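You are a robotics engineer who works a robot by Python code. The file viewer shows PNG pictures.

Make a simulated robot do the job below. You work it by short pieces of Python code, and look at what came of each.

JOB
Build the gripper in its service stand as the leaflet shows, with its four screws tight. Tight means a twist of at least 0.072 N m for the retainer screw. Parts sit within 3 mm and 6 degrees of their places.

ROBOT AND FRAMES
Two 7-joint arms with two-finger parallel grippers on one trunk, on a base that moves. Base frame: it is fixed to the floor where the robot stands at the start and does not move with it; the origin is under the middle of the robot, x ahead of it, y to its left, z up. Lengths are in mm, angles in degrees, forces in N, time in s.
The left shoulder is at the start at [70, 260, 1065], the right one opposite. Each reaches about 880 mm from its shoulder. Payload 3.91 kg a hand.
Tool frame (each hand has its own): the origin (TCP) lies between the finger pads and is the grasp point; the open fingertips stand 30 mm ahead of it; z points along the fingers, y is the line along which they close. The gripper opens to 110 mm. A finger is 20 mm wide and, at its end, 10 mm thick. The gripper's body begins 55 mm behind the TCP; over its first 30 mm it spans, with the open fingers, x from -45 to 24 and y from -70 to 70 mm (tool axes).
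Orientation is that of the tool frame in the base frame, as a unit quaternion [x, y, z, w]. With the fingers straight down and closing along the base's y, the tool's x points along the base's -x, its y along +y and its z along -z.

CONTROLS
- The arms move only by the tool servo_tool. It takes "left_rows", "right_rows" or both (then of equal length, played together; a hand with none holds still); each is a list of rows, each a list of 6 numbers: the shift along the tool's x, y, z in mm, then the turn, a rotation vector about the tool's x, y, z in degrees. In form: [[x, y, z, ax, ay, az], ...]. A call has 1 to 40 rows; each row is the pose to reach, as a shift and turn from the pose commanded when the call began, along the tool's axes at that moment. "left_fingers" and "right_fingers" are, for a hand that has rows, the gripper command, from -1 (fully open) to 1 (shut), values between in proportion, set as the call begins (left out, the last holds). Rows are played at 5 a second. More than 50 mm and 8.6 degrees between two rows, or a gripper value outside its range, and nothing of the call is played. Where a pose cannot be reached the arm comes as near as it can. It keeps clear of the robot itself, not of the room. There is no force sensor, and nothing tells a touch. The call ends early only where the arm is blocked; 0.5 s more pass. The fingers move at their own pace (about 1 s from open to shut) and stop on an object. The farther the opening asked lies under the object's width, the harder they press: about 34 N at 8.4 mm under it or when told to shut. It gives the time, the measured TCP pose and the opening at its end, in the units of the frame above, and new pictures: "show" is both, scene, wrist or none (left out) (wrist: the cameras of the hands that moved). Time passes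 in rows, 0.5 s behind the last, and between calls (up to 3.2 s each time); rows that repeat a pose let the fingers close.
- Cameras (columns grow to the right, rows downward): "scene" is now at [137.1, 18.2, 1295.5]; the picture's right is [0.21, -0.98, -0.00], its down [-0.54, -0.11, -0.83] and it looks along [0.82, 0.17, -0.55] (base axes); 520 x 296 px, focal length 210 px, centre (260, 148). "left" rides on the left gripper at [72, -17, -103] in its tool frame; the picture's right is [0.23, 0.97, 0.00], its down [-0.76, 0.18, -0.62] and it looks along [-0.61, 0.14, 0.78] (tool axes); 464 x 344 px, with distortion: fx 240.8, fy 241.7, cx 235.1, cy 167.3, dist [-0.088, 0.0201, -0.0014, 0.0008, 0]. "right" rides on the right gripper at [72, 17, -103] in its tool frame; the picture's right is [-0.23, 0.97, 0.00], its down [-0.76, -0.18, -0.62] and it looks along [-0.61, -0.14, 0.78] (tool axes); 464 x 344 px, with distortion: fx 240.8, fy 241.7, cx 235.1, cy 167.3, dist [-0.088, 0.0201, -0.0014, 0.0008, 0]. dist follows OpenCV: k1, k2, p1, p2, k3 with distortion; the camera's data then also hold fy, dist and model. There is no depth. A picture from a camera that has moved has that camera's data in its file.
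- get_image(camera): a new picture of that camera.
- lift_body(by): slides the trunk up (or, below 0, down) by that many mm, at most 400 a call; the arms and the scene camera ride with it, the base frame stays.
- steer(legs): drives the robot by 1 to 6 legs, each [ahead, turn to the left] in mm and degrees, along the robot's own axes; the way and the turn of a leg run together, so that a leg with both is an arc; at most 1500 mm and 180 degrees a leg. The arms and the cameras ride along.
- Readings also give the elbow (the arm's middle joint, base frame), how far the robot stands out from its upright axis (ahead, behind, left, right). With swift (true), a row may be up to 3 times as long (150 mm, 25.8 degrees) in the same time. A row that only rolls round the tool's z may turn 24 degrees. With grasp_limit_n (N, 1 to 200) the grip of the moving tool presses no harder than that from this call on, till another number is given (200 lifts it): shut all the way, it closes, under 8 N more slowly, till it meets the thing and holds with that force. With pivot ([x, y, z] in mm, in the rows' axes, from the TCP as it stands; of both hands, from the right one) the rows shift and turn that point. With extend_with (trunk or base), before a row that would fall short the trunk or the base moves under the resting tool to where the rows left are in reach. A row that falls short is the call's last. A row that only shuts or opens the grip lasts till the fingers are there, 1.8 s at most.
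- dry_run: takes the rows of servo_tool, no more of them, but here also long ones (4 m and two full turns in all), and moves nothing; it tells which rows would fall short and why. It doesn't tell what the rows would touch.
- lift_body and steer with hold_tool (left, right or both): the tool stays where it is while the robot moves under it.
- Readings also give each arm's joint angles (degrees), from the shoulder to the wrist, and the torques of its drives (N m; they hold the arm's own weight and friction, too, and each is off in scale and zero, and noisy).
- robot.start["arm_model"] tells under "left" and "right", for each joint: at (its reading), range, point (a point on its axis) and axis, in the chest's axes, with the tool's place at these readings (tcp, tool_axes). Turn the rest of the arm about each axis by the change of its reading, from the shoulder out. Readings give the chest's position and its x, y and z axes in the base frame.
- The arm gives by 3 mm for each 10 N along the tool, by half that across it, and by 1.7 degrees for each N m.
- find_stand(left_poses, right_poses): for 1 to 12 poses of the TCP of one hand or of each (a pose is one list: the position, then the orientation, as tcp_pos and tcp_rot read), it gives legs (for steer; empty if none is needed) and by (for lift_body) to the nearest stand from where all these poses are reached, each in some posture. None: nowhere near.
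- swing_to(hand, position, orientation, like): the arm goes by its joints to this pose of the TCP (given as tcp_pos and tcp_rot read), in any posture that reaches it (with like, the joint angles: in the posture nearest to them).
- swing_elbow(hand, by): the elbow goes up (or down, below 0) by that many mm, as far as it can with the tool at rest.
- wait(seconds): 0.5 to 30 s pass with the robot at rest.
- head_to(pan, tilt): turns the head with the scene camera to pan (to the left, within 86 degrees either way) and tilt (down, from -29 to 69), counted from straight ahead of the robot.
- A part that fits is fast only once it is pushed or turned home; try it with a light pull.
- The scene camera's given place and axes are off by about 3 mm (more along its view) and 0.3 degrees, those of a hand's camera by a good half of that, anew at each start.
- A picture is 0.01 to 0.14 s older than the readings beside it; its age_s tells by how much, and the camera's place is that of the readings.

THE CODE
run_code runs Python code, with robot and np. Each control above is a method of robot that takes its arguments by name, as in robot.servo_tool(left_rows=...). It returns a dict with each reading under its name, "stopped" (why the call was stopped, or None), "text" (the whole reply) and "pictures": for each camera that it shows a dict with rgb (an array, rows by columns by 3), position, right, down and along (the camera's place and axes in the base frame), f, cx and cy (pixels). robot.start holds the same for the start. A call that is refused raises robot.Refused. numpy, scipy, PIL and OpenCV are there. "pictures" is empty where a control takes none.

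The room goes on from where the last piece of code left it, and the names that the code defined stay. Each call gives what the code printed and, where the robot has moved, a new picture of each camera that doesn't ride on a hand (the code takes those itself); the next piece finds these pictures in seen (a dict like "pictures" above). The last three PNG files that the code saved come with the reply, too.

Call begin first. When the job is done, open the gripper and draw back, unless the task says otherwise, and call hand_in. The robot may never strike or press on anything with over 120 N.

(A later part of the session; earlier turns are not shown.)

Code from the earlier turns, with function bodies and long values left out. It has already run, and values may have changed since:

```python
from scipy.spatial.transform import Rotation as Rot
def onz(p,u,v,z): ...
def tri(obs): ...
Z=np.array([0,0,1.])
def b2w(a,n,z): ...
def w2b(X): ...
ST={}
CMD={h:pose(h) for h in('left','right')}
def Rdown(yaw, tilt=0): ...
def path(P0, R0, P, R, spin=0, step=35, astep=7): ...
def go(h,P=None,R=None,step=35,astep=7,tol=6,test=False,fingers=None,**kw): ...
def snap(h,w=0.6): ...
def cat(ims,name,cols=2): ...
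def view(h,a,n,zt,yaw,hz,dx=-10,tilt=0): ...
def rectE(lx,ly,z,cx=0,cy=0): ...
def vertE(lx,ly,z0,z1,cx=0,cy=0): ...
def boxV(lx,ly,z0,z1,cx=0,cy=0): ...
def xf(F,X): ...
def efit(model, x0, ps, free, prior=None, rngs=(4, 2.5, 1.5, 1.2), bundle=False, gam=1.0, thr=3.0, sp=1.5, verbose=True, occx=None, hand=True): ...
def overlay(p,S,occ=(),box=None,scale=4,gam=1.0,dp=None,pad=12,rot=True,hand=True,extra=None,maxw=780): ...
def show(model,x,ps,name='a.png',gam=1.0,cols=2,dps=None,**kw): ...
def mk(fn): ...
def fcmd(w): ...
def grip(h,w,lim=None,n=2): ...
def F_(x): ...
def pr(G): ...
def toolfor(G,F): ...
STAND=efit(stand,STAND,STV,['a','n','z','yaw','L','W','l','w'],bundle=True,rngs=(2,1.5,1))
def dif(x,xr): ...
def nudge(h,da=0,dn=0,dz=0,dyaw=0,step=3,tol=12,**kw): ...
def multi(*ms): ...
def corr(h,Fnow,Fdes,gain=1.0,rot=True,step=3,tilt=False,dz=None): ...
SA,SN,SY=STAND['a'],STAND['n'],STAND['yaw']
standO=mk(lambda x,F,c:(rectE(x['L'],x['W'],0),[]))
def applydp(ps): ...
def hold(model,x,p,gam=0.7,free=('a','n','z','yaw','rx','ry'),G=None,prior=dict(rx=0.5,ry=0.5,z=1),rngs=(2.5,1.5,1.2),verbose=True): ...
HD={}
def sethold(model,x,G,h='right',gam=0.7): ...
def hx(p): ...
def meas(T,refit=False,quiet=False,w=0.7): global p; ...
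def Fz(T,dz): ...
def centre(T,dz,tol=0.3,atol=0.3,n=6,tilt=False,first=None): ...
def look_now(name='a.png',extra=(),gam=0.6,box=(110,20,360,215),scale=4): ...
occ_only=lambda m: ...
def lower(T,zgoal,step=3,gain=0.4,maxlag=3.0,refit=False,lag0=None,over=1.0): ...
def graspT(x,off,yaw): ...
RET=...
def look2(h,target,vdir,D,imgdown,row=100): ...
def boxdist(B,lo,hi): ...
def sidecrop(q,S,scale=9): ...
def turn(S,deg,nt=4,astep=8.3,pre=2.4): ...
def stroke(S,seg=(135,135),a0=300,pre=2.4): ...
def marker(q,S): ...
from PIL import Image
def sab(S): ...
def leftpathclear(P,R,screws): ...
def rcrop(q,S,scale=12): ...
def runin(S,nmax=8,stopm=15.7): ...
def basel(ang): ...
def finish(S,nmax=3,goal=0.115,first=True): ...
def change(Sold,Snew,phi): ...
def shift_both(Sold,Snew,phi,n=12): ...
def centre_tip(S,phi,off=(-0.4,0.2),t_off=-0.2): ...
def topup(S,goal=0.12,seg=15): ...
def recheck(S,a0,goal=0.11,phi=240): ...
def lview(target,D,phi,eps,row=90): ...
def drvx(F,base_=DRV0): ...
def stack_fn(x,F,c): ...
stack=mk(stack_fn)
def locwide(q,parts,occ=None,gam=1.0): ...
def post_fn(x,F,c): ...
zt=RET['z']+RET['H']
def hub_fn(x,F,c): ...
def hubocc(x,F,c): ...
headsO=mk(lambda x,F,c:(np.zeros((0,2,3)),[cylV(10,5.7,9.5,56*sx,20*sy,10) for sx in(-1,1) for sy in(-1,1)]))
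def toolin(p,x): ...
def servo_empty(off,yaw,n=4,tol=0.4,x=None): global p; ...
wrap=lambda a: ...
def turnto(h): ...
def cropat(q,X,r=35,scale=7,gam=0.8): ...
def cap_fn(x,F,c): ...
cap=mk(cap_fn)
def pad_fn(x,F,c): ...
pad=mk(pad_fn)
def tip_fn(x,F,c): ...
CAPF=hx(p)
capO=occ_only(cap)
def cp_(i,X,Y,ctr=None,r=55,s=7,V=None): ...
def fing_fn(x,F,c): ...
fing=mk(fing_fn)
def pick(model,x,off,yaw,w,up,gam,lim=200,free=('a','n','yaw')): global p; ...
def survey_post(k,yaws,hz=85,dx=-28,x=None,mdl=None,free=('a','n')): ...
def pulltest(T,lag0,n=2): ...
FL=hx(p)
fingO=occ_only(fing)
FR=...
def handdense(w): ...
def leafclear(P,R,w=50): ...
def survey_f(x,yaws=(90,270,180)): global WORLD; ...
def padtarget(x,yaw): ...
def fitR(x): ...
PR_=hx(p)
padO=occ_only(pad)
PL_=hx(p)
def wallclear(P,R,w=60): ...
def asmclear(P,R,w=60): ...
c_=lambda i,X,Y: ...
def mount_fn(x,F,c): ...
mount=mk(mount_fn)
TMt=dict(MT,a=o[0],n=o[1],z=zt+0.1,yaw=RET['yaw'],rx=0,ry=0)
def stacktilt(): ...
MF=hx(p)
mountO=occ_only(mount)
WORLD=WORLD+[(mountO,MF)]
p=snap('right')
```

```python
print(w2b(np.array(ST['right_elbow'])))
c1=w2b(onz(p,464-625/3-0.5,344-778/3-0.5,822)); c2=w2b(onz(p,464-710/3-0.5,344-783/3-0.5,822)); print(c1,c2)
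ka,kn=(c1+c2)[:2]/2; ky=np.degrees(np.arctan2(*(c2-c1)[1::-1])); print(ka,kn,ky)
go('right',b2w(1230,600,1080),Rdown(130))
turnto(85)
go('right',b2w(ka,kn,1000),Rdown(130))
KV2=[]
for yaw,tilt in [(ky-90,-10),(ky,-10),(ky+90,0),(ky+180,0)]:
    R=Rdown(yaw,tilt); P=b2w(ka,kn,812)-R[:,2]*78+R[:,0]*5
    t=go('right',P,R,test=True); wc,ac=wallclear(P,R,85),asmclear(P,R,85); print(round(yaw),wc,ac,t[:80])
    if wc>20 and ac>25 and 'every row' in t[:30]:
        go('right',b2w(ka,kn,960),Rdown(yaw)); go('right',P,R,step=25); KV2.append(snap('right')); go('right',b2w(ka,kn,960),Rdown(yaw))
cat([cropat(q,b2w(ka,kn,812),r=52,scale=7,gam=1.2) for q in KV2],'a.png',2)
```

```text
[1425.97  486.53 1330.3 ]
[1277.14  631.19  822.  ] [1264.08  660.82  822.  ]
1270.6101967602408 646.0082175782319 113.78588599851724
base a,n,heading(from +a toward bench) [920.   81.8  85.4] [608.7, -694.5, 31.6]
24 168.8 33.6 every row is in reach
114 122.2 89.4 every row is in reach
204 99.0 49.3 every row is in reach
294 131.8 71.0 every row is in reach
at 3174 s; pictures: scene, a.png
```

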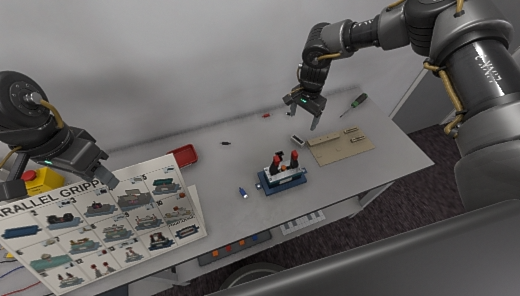

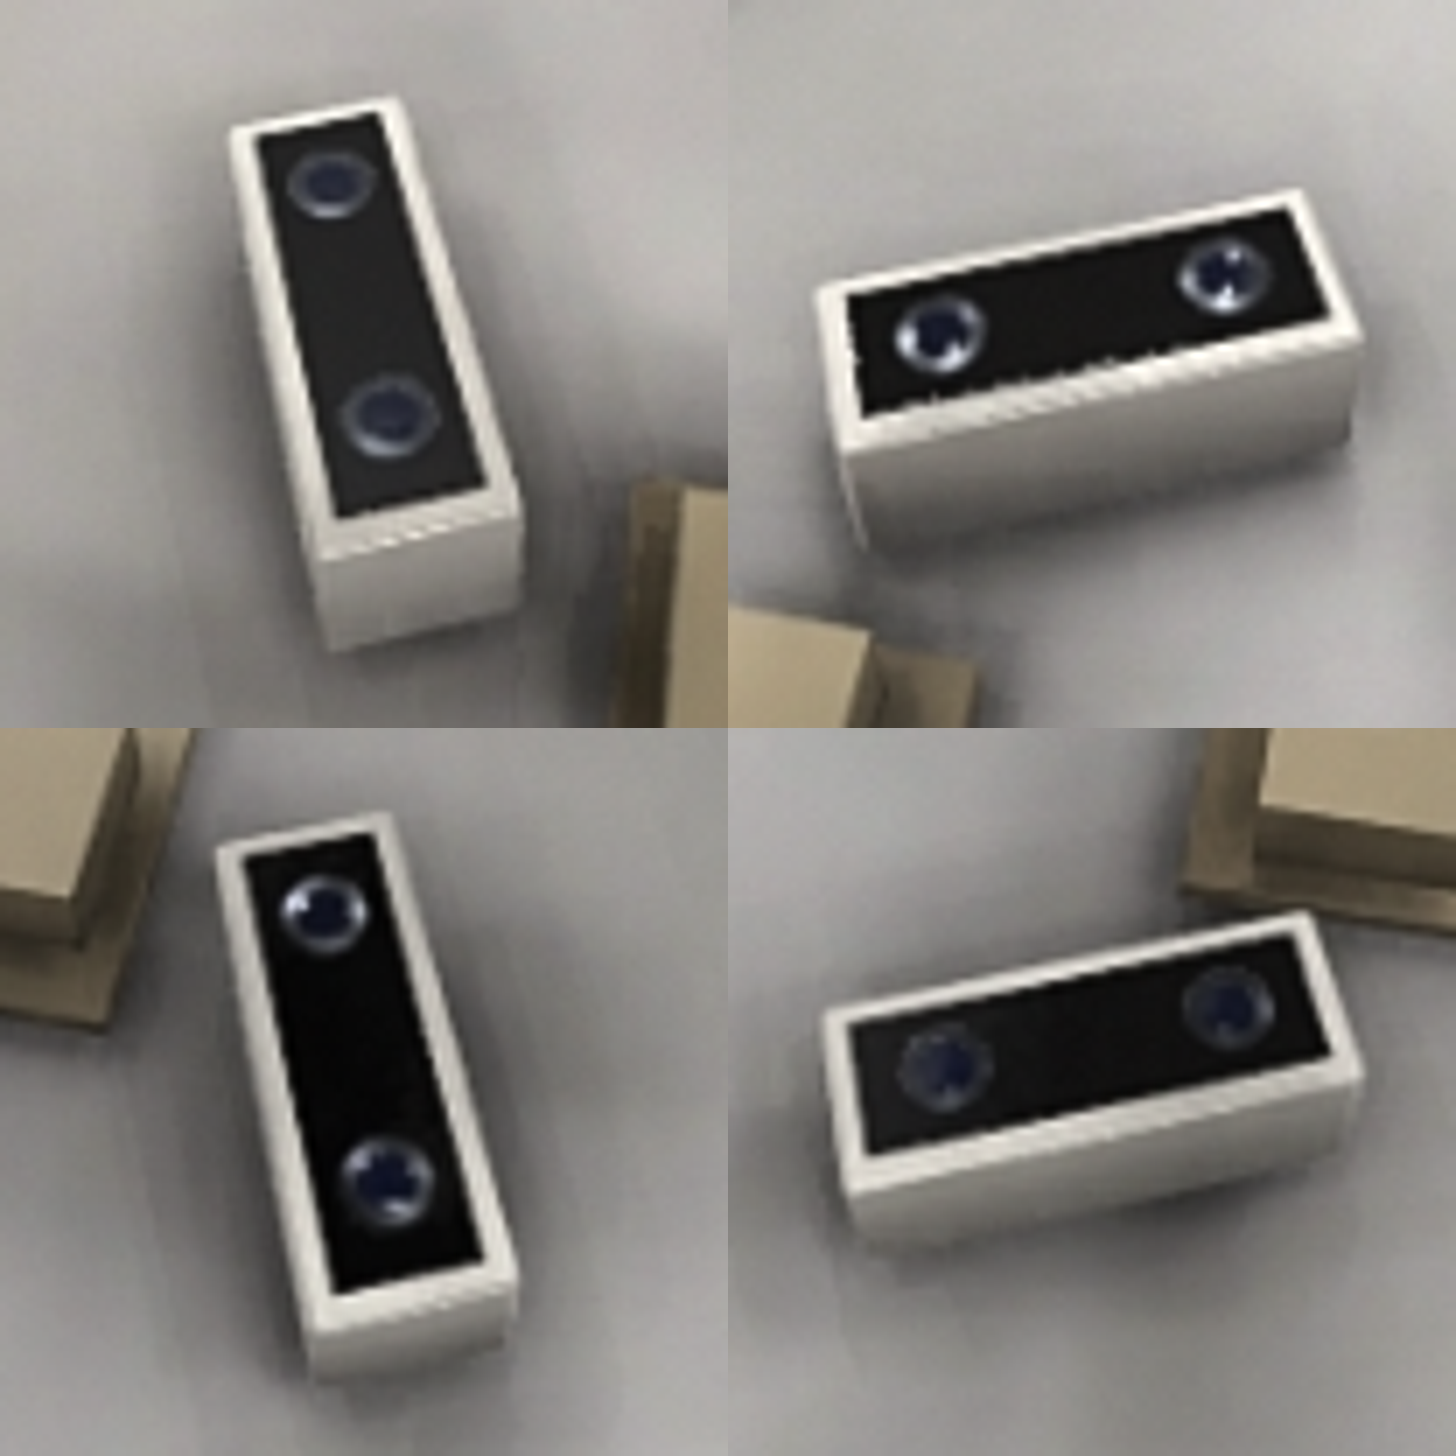

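```python
def kam_fn(x,F,c):
    L,W,H=x['L'],x['W'],x['H']
    return rectE(x['il'],x['iw'],H)+rectE(L-0.6,W-0.6,H-0.3)+rectE(L,W,0)+vertE(L-0.4,W-0.4,1,H-1),[boxV(L-1,W-1,0.1,H-0.7)]
kam=mk(kam_fn)
KM=dict(a=ka,n=kn,z=799.7,yaw=ky,L=58,W=22,H=22,il=51,iw=15)
KM=efit(kam,KM,KV2,['a','n','yaw','L','W','H','il','iw'],bundle=True,gam=1.0,rngs=(4,2.5,1.5,1.2))
show(kam,KM,KV2,gam=1,dps=efit.dp,cols=2,maxw=700)
ctr=b2w(ka,kn,812); c_=lambda i,X,Y:cp_(i,X,Y,ctr,52,7,KV2)
X,r_=tri([c_(1,870-728,632),c_(2,70,897-728),c_(3,1260-728,805-728)]); print('block corner',F_(KM)[1].T@(X-F_(KM)[0]),r_)
X,r_=tri([c_(1,975-728,662),c_(2,105,1015-728),c_(3,1183-728,885-728)]); print('mat corner',F_(KM)[1].T@(X-F_(KM)[0]),r_)
```

```text
n 1179 med px 0.20 a=1271.23±0.24 n=646.27±0.25 yaw=113.60±0.12 L=58.36±0.18 W=22.20±0.10 H=22.10±0.25 il=51.92±0.21 iw=15.86±0.10
block corner [-28.44 -28.49  17.47] [0.52, 0.13, 0.63]
mat corner [-18.87 -27.29   3.52] [0.62, 0.26, 0.38]
at 3174 s; pictures: a.png
```

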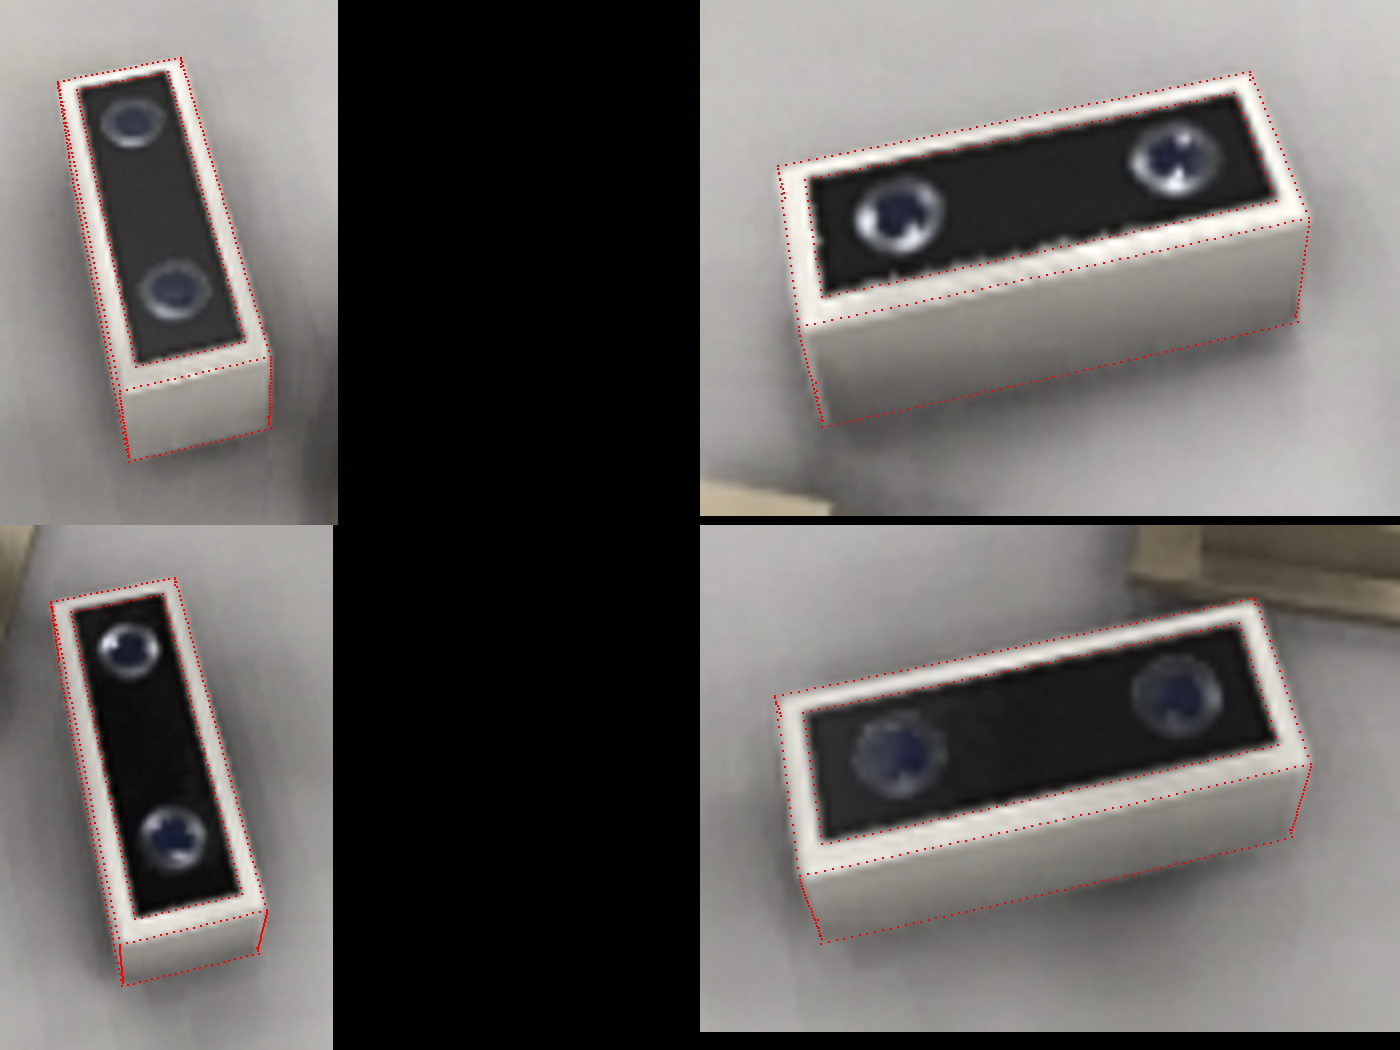

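```python
KM.update(L=58.2,W=22.1,H=22,il=52,iw=15.9)
Pg,Rg_=graspT(KM,(0,0,36),90); print(asmclear(Pg,Rg_,40),wallclear(Pg,Rg_,40))
go('right',b2w(ka,kn,960),Rg_,fingers=fcmd(38))
x2=pick(kam,KM,(0,0,36),90,38,40,1.0)
print(grip('right',0,lim=25,n=4))
p=snap('right'); x3,G=hold(kam,x2,p,gam=1.0,prior=dict(rx=0.3,ry=0.3,z=0.6))
ims=[overlay(p,*kam(x3,p),box=(180,30,300,180),scale=5,gam=0.8)]
nudge('right',dz=40,step=8)
p=snap('right'); x4,G2=hold(kam,x3,p,gam=1.0,G=G,prior=dict(rx=0.3,ry=0.3,z=0.3))
ims.append(overlay(p,*kam(x4,p),box=(180,30,300,180),scale=5,gam=0.8))
cat(ims,'a.png'); sethold(kam,x4,G2,gam=1.0)
```

```text
19.6 103.3
n 317 med px 0.12 a=1271.82±0.06 n=644.86±0.10 yaw=113.69±0.17
n 387 med px 0.17 a=1271.23±0.05 n=645.76±0.08 yaw=113.64±0.13
e [-0.28  0.7  -0.66]
n 378 med px 0.16 a=1271.41±0.05 n=644.54±0.08 yaw=113.68±0.14
e [ 0.97 -0.19  0.98]
n 380 med px 0.16 a=1270.98±0.05 n=645.34±0.08 yaw=113.79±0.14
e [-0.18 -0.2   0.93]
21.2
n 282 med px 0.11 a=1270.90±0.11 n=645.43±0.21 z=799.90±0.32 yaw=113.74±0.16 rx=-0.14±0.24 ry=-0.01±0.24
in hand (array([ 0.39, -0.17, 36.74]), array([-0.22, -0.09,  0.4 ])) 21.2
n 287 med px 0.10 a=1270.22±0.10 n=646.80±0.15 z=840.58±0.23 yaw=113.72±0.16 rx=-0.30±0.24 ry=-0.07±0.22
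in hand (array([ 0.49, -0.1 , 36.59]), array([-0.35, -0.  ,  0.48])) 21.2
at 3188 s; pictures: scene, a.png
```

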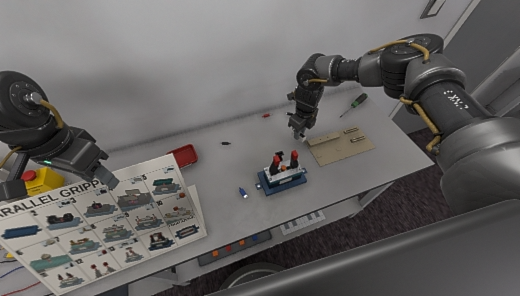

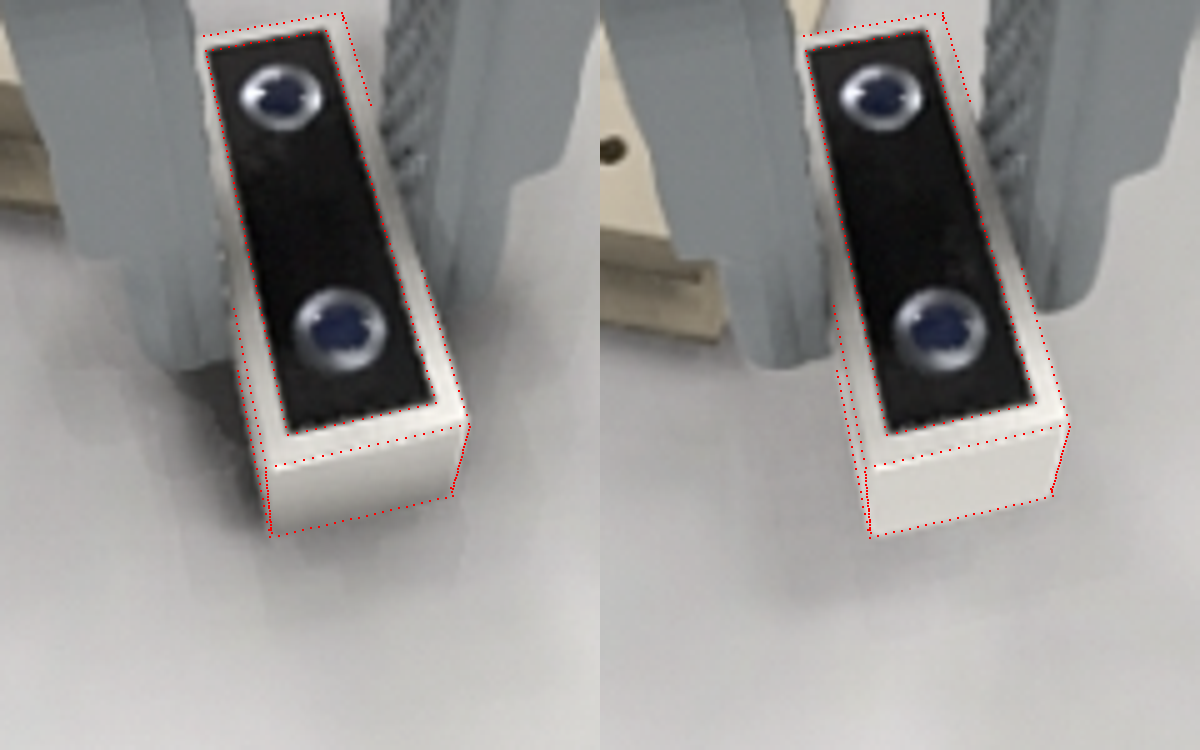

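```python
go('right',b2w(ka,kn,1015),CMD['right'][1],step=20)
t=w2b(xf(F_(MF),[0,0,51]))
ps=[view('right',t[0],t[1],t[2],y,92,dx=-48) for y in (180,271,91)]
WORLD=[(standO,STAND),(stack,RET),(fingO,FL),(fingO,FR),(capO,CAPF),(headsO,RET),(padO,PR_),(padO,PL_),(mountO,MF)]
for q in ps: locwide(q,WORLD,kam(hx(q),q)[1],gam=0.7)
X=efit(multi(*[w for w in WORLD if w[0] is not stack],(stack,None)),RET,ps,['a','n','z','yaw'],bundle=True,gam=0.7,rngs=(2,1.5,1.2)); applydp(ps); print(dif(X,RET)); RET.update(a=X['a'],n=X['n'],yaw=X['yaw'])
MF.update(efit(multi(*WORLD[:-1],(mount,None)),dict(MF,rx=0,ry=0,z=zt+0.1),ps,['a','n','z','yaw','rx','ry'],bundle=True,gam=0.7,rngs=(2,1.2),prior=dict(rx=0.7,ry=0.7,z=0.5))); applydp(ps)
print(F_(RET)[1].T@(F_(MF)[0]-F_(RET)[0]),'peg',F_(RET)[1].T@(xf(F_(MF),[0,0,51])-F_(RET)[0]))
cat([overlay(q,*mount(MF,q),scale=None,maxw=600,pad=10,gam=0.6) for q in ps],'a.png',4)
```

```text
locwide 364 0.16 [-0.6 -0.7 -1.2]
locwide 219 0.12 [-2.3  0.9  0.6]
locwide 236 0.14 [ 0.4 -1.6 -0.3]
n 841 med px 0.12 a=1145.48±0.15 n=514.20±0.13 z=862.64±0.38 yaw=1.07±0.10
(array([ 0.13, -0.16, -0.19]), array([0.  , 0.  , 0.11]))
n 1376 med px 0.17 a=1144.46±0.44 n=555.48±0.15 z=868.49±0.42 yaw=1.22±0.41 rx=0.05±0.21 ry=-0.10±0.58
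[-0.25 41.29  5.66] peg [-0.35 41.25 56.66]
at 3202 s; pictures: scene, a.png
```

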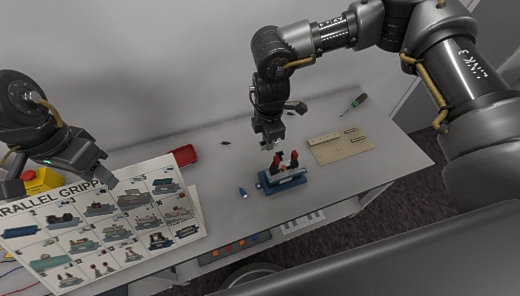

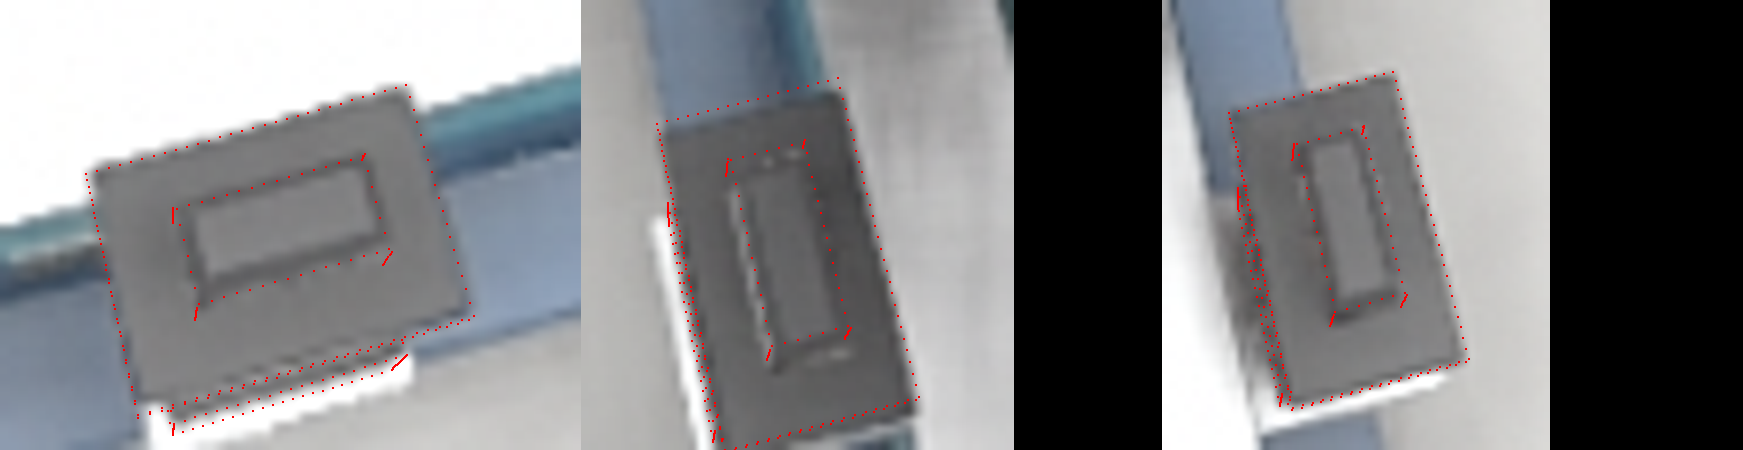

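```python
t=w2b(xf(F_(RET),[-0.2,41.2,0]))
TK=dict(KM,a=t[0],n=t[1],z=zt+41.4,yaw=RET['yaw']+0.1,rx=0,ry=0)
HD['G']=(np.array([0.45,-0.13,36.65]),Rot.from_euler('xyz',[-0.15,0,0.4],degrees=True).as_matrix()@np.diag([1,-1,-1.]))
WORLD=[(standO,STAND),(stack,RET),(fingO,FL),(fing,FR),(capO,CAPF),(headsO,RET),(padO,PR_),(padO,PL_),(mountO,MF)]
P,R=toolfor(HD['G'],Fz(TK,28)); go('right',P+[0,0,40],R,step=15); go('right',P,R,step=8)
p=snap('right'); locwide(p,WORLD,kam(hx(p),p)[1],gam=0.7); print(dif(hx(p),TK)); meas(TK)
corr('right',F_(hx(p)),Fz(TK,16),1.0,step=6,tilt=True)
d,e,lag=centre(TK,12.5,tol=0.3,atol=0.6)
look_now(box=(130,0,350,190),scale=4.5,gam=0.8)
lag00=lag[2]
```

```text
locwide 378 0.2 [ 2.4 -1.2 -0.3]
(array([ 3.37, -1.38, 28.3 ]), array([-0.13, -0.08,  0.03]))
d [ 1.04 -1.07 28.57] e [-0.33 -0.11  0.06] lag [ 1.  -0.8  0.6] J [24.6, 0.0, 5.38, -0.05] n 407 0.22 sh 0.8 
d [ 0.28 -0.65 15.57] e [0.3  0.38 0.01] lag [ 1.5 -1.7  0.1] J [24.63, -0.13, 6.05, 0.22] n 415 0.25 sh 0.8 
d [-0.07 -0.35 12.57] e [0.35 0.35 0.02] lag [ 1.5 -2.1  0.2] J [24.35, 0.05, 6.57, 0.61] n 427 0.26 sh 0.2 
d [ 0.03 -0.31 12.62] e [0.35 0.34 0.  ] lag [ 1.5 -2.3  0.3] J [24.29, 0.0, 5.59, 0.42] n 428 0.25 sh 0.2 
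d [-0.07 -0.1  12.14] e [ 0.36  0.34 -0.01] lag [ 1.4 -2.3 -0.1] J [23.8, 0.26, 5.9, 0.01] n 429 0.26 sh 0.3
at 3211 s; pictures: scene, a.png
```

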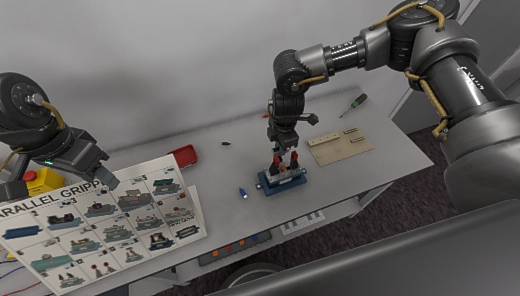

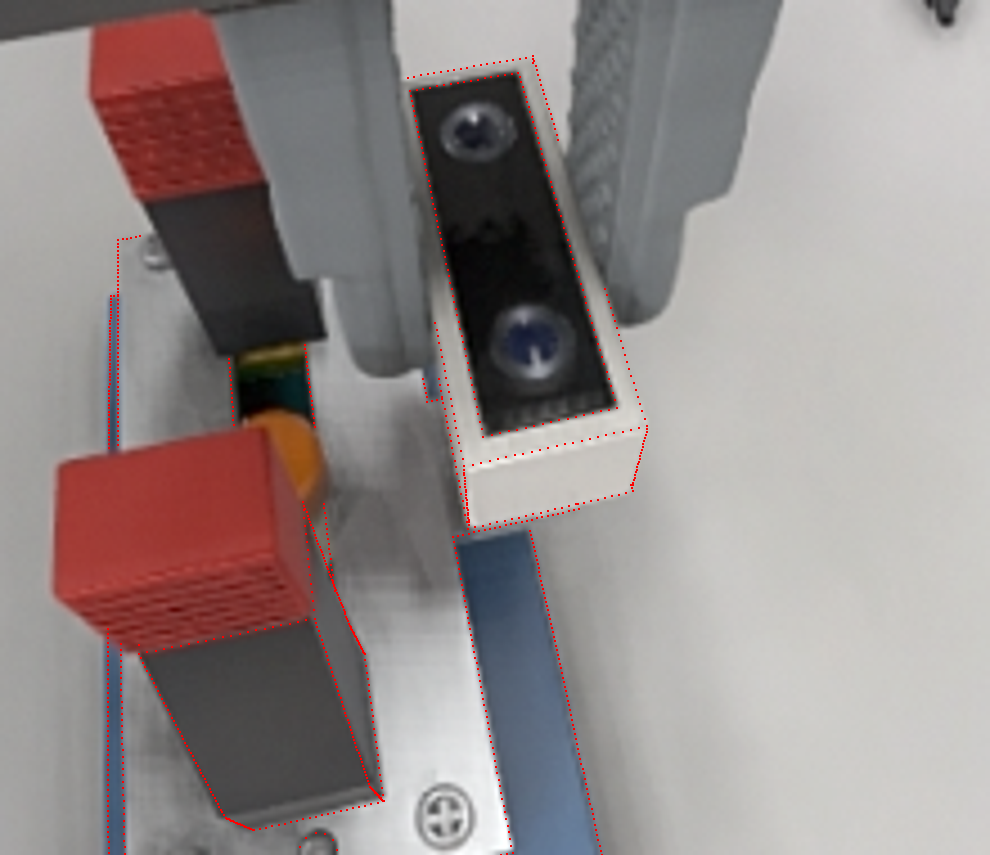

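```python
WORLD=[(standO,STAND),(stack,RET),(fing,FL),(fing,FR),(capO,CAPF),(headsO,RET),(padO,PR_),(padO,PL_),(mountO,MF)]
d,e,lag=centre(TK,12,tol=0.35,atol=0.6)
d,e,lag=lower(TK,4,step=1.5,gain=0.5,maxlag=2.0,lag0=0.2)
look_now(box=(130,0,350,190),scale=4.5,gam=0.8)
```

```text
d [ 0.   -0.1  12.11] e [ 0.36  0.33 -0.  ] lag [ 1.5 -2.3 -0.1] J [24.46, 0.39, 5.83, 0.49] n 479 0.27 sh 0.3 
d [ 1.07  0.56 11.21] e [0.29 0.32 0.04] lag [ 2.5 -1.6  0.5] J [24.47, -0.21, 5.48, 0.01] n 461 0.27 sh 1.3 
d [ 0.03  0.22 10.76] e [ 0.3   0.32 -0.02] lag [ 2.  -1.7  1.5] J [24.79, -0.07, 6.16, 1.04] n 479 0.25 sh 0.7 
d [-0.4  -0.44  8.78] e [0.34 0.33 0.01] lag [ 1.6 -2.3  1.1] J [24.41, -0.39, 5.84, 0.19] n 476 0.27 sh 0.9 
d [-0.4  -0.22  7.61] e [0.3  0.23 0.03] lag [ 1.4 -2.3  1.4] J [24.08, 0.5, 6.17, 0.45] n 482 0.28 sh 0.8 
d [ 0.36 -0.31  5.1 ] e [0.31 0.29 0.03] lag [ 2.  -2.4  0.4] J [23.93, -0.68, 5.59, 0.43] n 467 0.32 sh 0.5 
d [ 0.39 -0.11  3.98] e [0.32 0.3  0.07] lag [ 2.2 -2.4  0.7] J [24.45, 0.23, 5.65, 0.41] n 472 0.23 sh 0.9 
lag0 0.2
at 3219 s; pictures: scene, a.png
```

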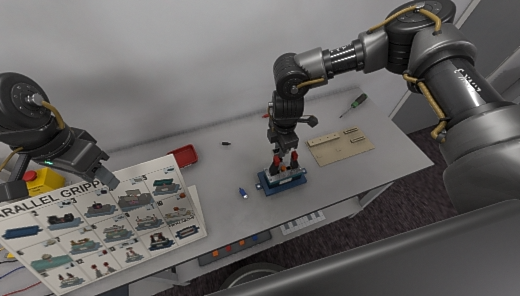

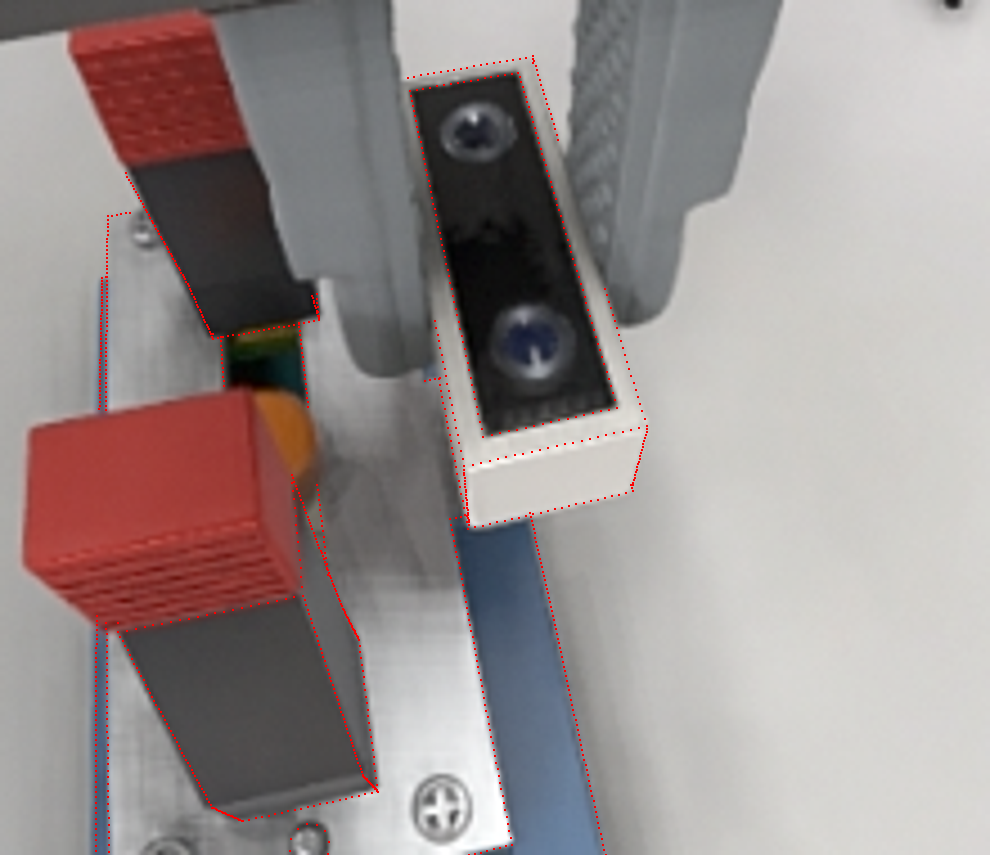

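```python
d,e,lag=lower(TK,-3,step=1.6,gain=0.4,maxlag=3.0,lag0=0.5)
for i in range(2):
    nudge('right',dz=-1.8,step=1.0,tol=16); d,e,lag=meas(TK)
stacktilt()
look_now(box=(130,0,350,190),scale=4.5,gam=0.8)
pulltest(TK,0.5)
```

```text
d [ 0.07 -0.83  1.71] e [0.28 0.34 0.05] lag [ 2.1 -3.1 -0. ] J [25.14, 0.19, 5.74, 0.73] n 471 0.28 sh 1.2 
d [-0.37 -0.11  1.51] e [0.16 0.12 0.08] lag [ 1.5 -2.7  1.4] J [23.07, 0.63, 4.73, 1.13] n 461 0.25 sh 1.3 
d [-0.42 -0.04  1.53] e [0.16 0.09 0.09] lag [ 1.3 -2.7  3. ] J [21.06, -0.08, 4.36, 0.48] n 466 0.25 sh 1.3 
d [-0.44 -0.02  1.51] e [0.14 0.06 0.08] lag [ 1.1 -2.7  4.6] J [18.92, -0.42, 3.86, 0.6] n 468 0.24 sh 1.2 
lag0 0.5
d [-0.43 -0.    1.52] e [0.15 0.05 0.08] lag [ 1.1 -2.6  6.4] J [18.96, -0.72, 3.43, 0.6] n 467 0.25 sh 1.2 
d [-0.49 -0.03  1.12] e [0.23 0.01 0.06] lag [ 1.  -2.7  7.8] J [17.06, -1.14, 2.69, 0.62] n 469 0.26 sh 1.5 
   stack (array([-0.53,  0.35, -0.39]), array([ 0.38,  0.  , -0.14]))
d [-0.45  0.02  1.14] e [0.18 0.12 0.05] lag [ 1.1 -2.6  0.5] J [23.89, -0.28, 5.07, 0.25] n 468 0.26 sh 1.4 
d [-0.4   0.02  1.5 ] e [0.17 0.14 0.07] lag [ 1.2 -2.6 -0.1] J [25.83, -0.03, 6.2, -0.42] n 465 0.22 sh 0.8 
d [-0.47  0.41  3.38] e [0.25 0.31 0.06] lag [ 1.2 -2.3  0.8] J [24.47, -0.65, 6.2, 0.14] n 468 0.27 sh 1.1 
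d [-0.59  0.36  1.06] e [0.29 0.17 0.04] lag [ 1.  -2.4  2.9] J [22.49, -0.62, 4.76, -0.07] n 462 0.31 sh 1.0
at 3233 s; pictures: scene, a.png
```

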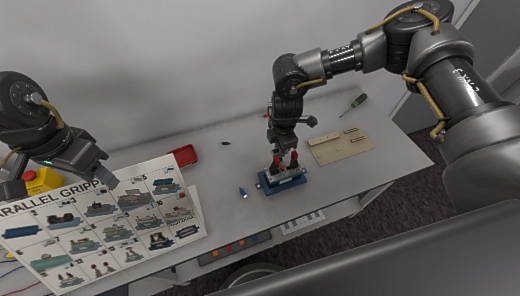

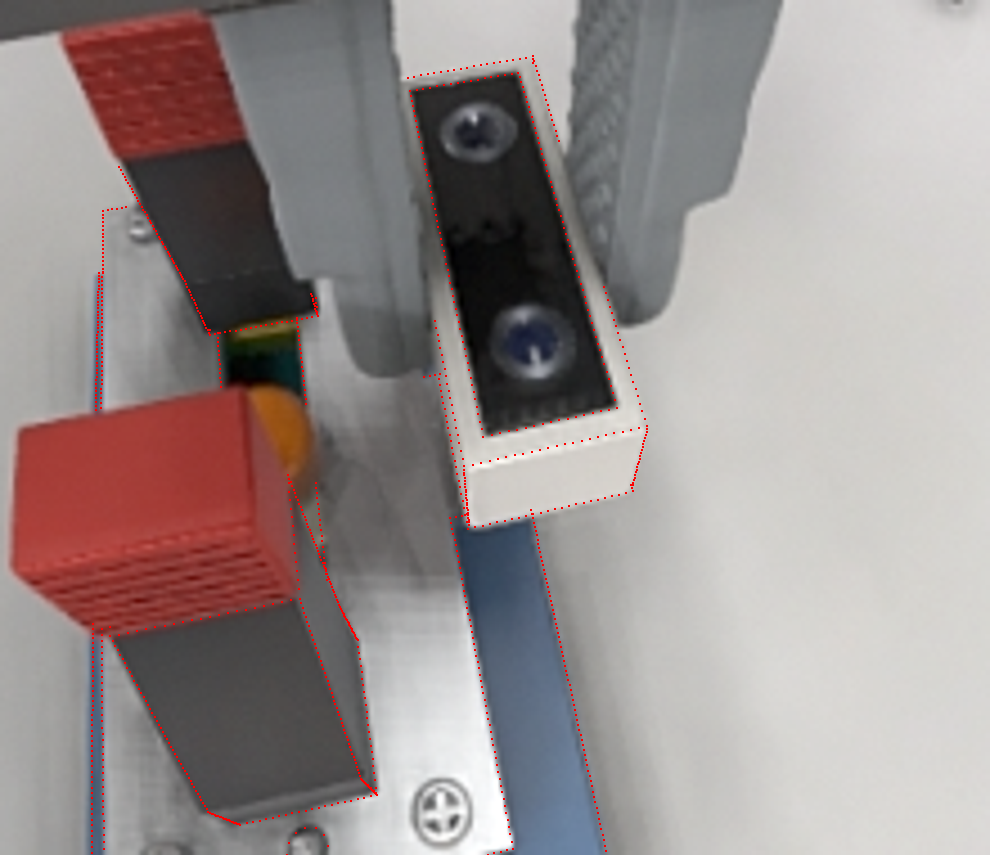

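```python
KF=hx(p)
print(grip('right',31,lim=200,n=3))
nudge('right',dz=30,step=5); nudge('right',dz=40,step=12); HD['model']=None
grip('right',100)
kamO=occ_only(kam)
WORLD=[(standO,STAND),(stack,RET),(fingO,FL),(fingO,FR),(capO,CAPF),(headsO,RET),(padO,PR_),(padO,PL_),(mountO,MF),(kamO,KF)]
ps=[]
for y,tl in ((91,0),(180,0),(271,0),(20,0)):
    ps.append(view('right',SA,SN+10,925,y,92,dx=0,tilt=tl))
for q in ps: locwide(q,WORLD,gam=0.7)
X=efit(multi(*[w for w in WORLD if w[0] is not stack],(stack,None)),RET,ps,['a','n','z','yaw','rx','ry'],bundle=True,gam=0.7,rngs=(2,1.5,1.2)); applydp(ps); print('plate in stand',dif(X,dict(STAND,rx=0,ry=0))); RET.update(a=X['a'],n=X['n'],yaw=X['yaw'])
for nm,m,x in (('FL',fing,FL),('FR',fing,FR),('PL',pad,PL_),('PR',pad,PR_),('K',kam,KF)):
    W1=[w for w in WORLD if w[1] is not x]
    x.update(efit(multi(*W1,(m,None)),x,ps,['a','n','z','yaw','rx','ry'],bundle=True,gam=0.7,rngs=(2.5,1.5,1.2),prior=dict(rx=1.5,ry=1.5,z=1.5),verbose=False))
    print(nm,dif(x,dict(RET,rx=0,ry=0)),efit.n,round(efit.med,2))
allm=multi((standO,STAND),(stack,RET),(fing,FL),(fing,FR),(pad,PL_),(pad,PR_),(kam,KF),(mountO,MF),(cap,CAPF))
cat([overlay(q,*allm({},q),box=(120,10,360,200),scale=3.2,gam=0.7) for q in ps],'a.png',2)
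```

```text
31.5
locwide 347 0.16 [-0.4 -1.6 -0.1]
locwide 429 0.16 [-0.7 -0.9 -0.7]
locwide 313 0.17 [-0.1 -0.7 -0.8]
locwide 442 0.15 [-0.8  0.3 -0.5]
n 1516 med px 0.11 a=1145.62±0.12 n=514.88±0.09 z=863.05±0.27 yaw=1.00±0.07 rx=-0.16±0.51 ry=-0.02±0.29
plate in stand (array([ 0.36, -0.05, 45.11]), array([-0.16, -0.02,  0.52]))
FL (array([-40.17,   1.52,   6.2 ]), array([ 0.26,  0.07, -0.31])) 1814 0.12
FR (array([39.85,  0.48,  5.27]), array([  -0.94,   -0.43, -179.5 ])) 1710 0.12
PL (array([-30.94,   1.61,  69.32]), array([ 0.33,  0.48, -0.49])) 1890 0.12
PR (array([31.27, -0.72, 69.55]), array([0.86, 0.07, 0.08])) 1889 0.12
K (array([-0.27, 41.13, 49.04]), array([0.38, 0.01, 0.22])) 2608 0.14
at 3258 s; pictures: scene, a.png
```

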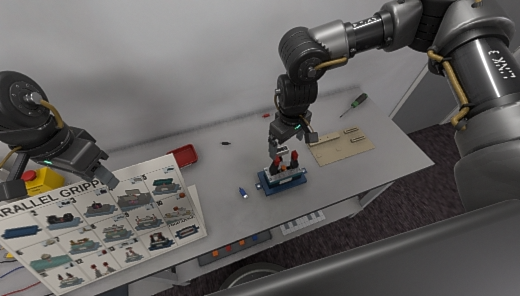

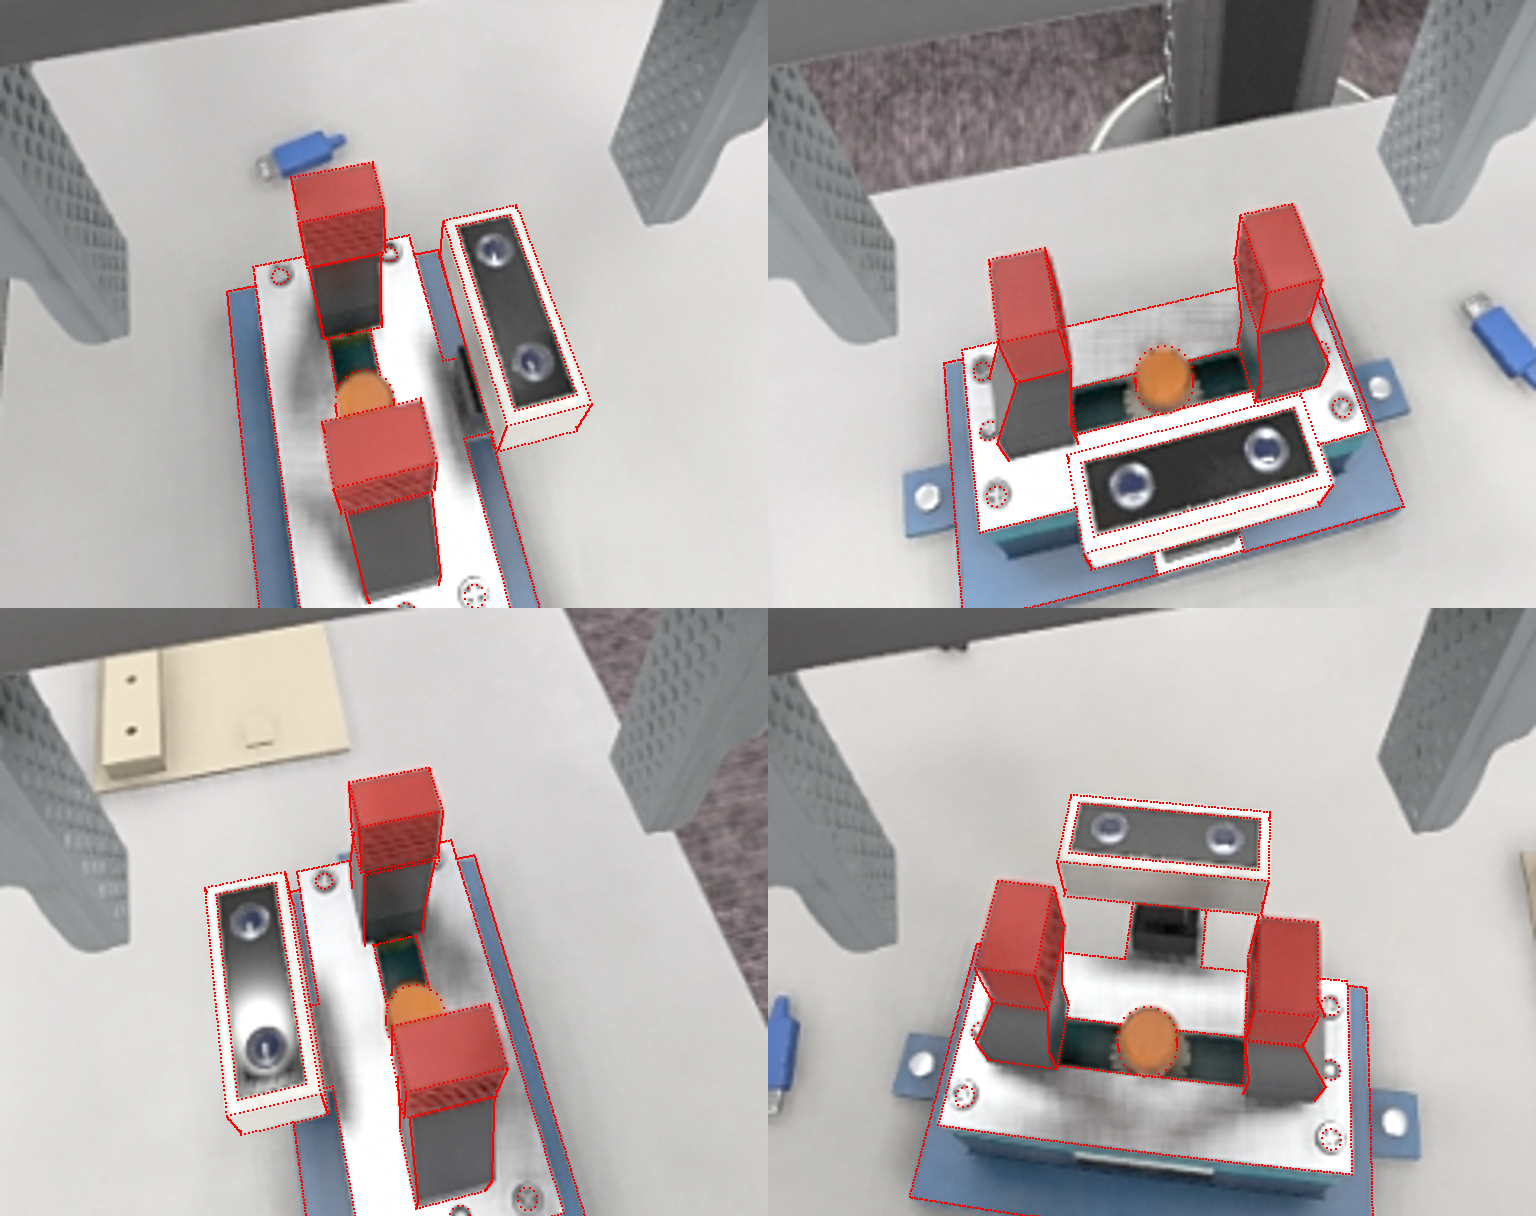

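```python
def rview(target,D,phi,eps,row=90,up=True):
    v=-b2w(np.cos(np.radians(phi))*np.cos(np.radians(eps)),np.sin(np.radians(phi))*np.cos(np.radians(eps)),np.sin(np.radians(eps)))
    return look2('right',target,v,D,Z if up else -Z,row)
def allclear(P,R,w=100):
    B=w2b(xf((P,R),handdense(w)))
    return round(min(boxdist(B,(SA-100,SN-50,0),(SA+100,SN+55,880)),boxdist(B,(SA-52,SN-12,0),(SA+52,SN+55,958)),860-B[:,1].max(),(B[B[:,1]>345,2].min() if (B[:,1]>345).any() else 999)-825),1)
def pathclear(P,R):
    P0,R0=CMD['right']; return min(allclear(*q) for q in path(P0,R0,P,R,0,10,4)[0])
tg=b2w(SA,SN+15,895)
go('right',b2w(1260,480,1060),Rdown(60))
for phi in (300,330,0,30):
  for up in (True,False):
    P,R=rview(tg,235,phi,10,80,up)
    print(phi,up,np.round(w2b(P)),allclear(P,R),pathclear(P,R),go('right',P,R,test=True)[:110])
```

```text
300 True [1195.  440.  950.] 21.8 21.8 every row is in reach
300 False [1205.  430.  878.] -16.7 -16.7 every row is in reach
330 True [1234.  477.  950.] 28.2 28.2 every row is in reach
330 False [1247.  474.  878.] -45.5 -45.5 every row is in reach
0 True [1249.  528.  950.] 15.5 15.5 every row is in reach
0 False [1261.  532.  878.] -49.7 -49.7 every row is in reach
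30 True [1236.  580.  950.] 32.0 13.3 every row is in reach
30 False [1245.  589.  878.] -49.7 -49.7 right hand would fall short: row 16, 17, 18, 19, 20, 21 (row 16: the arm would meet the robot's body; short by
at 3259 s; pictures: scene
```

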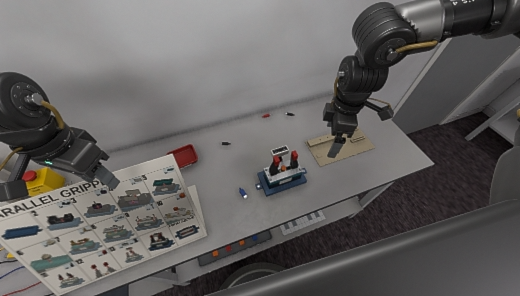

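```python
SVW=[]
for phi in (300,345,35):
    P,R=rview(tg,262,phi,8,85,True); c=pathclear(P,R); t=go('right',P,R,test=True); print(phi,c,t[:80],np.round(w2b(P-300*R[:,2])))
    if c>25 and 'every row' in t[:30]:
        go('right',P,R,step=22,astep=6); SVW.append(snap('right')); print(np.round(w2b(np.array(ST['right_elbow']))))
for i,q in enumerate(SVW):
    cropat(q,b2w(SA,SN+10,880),r=88,scale=6,gam=0.6).save('s%d.png'%i)
```

```text
300 46.4 every row is in reach [1342.  186. 1088.]
[1538.  184. 1184.]
345 37.1 every row is in reach [1528.  426. 1088.]
[1543.  243. 1245.]
35 28.4 every row is in reach [1471.  756. 1088.]
[1344.  466. 1232.]
at 3268 s; pictures: scene, s0.png, s1.png, s2.png
```

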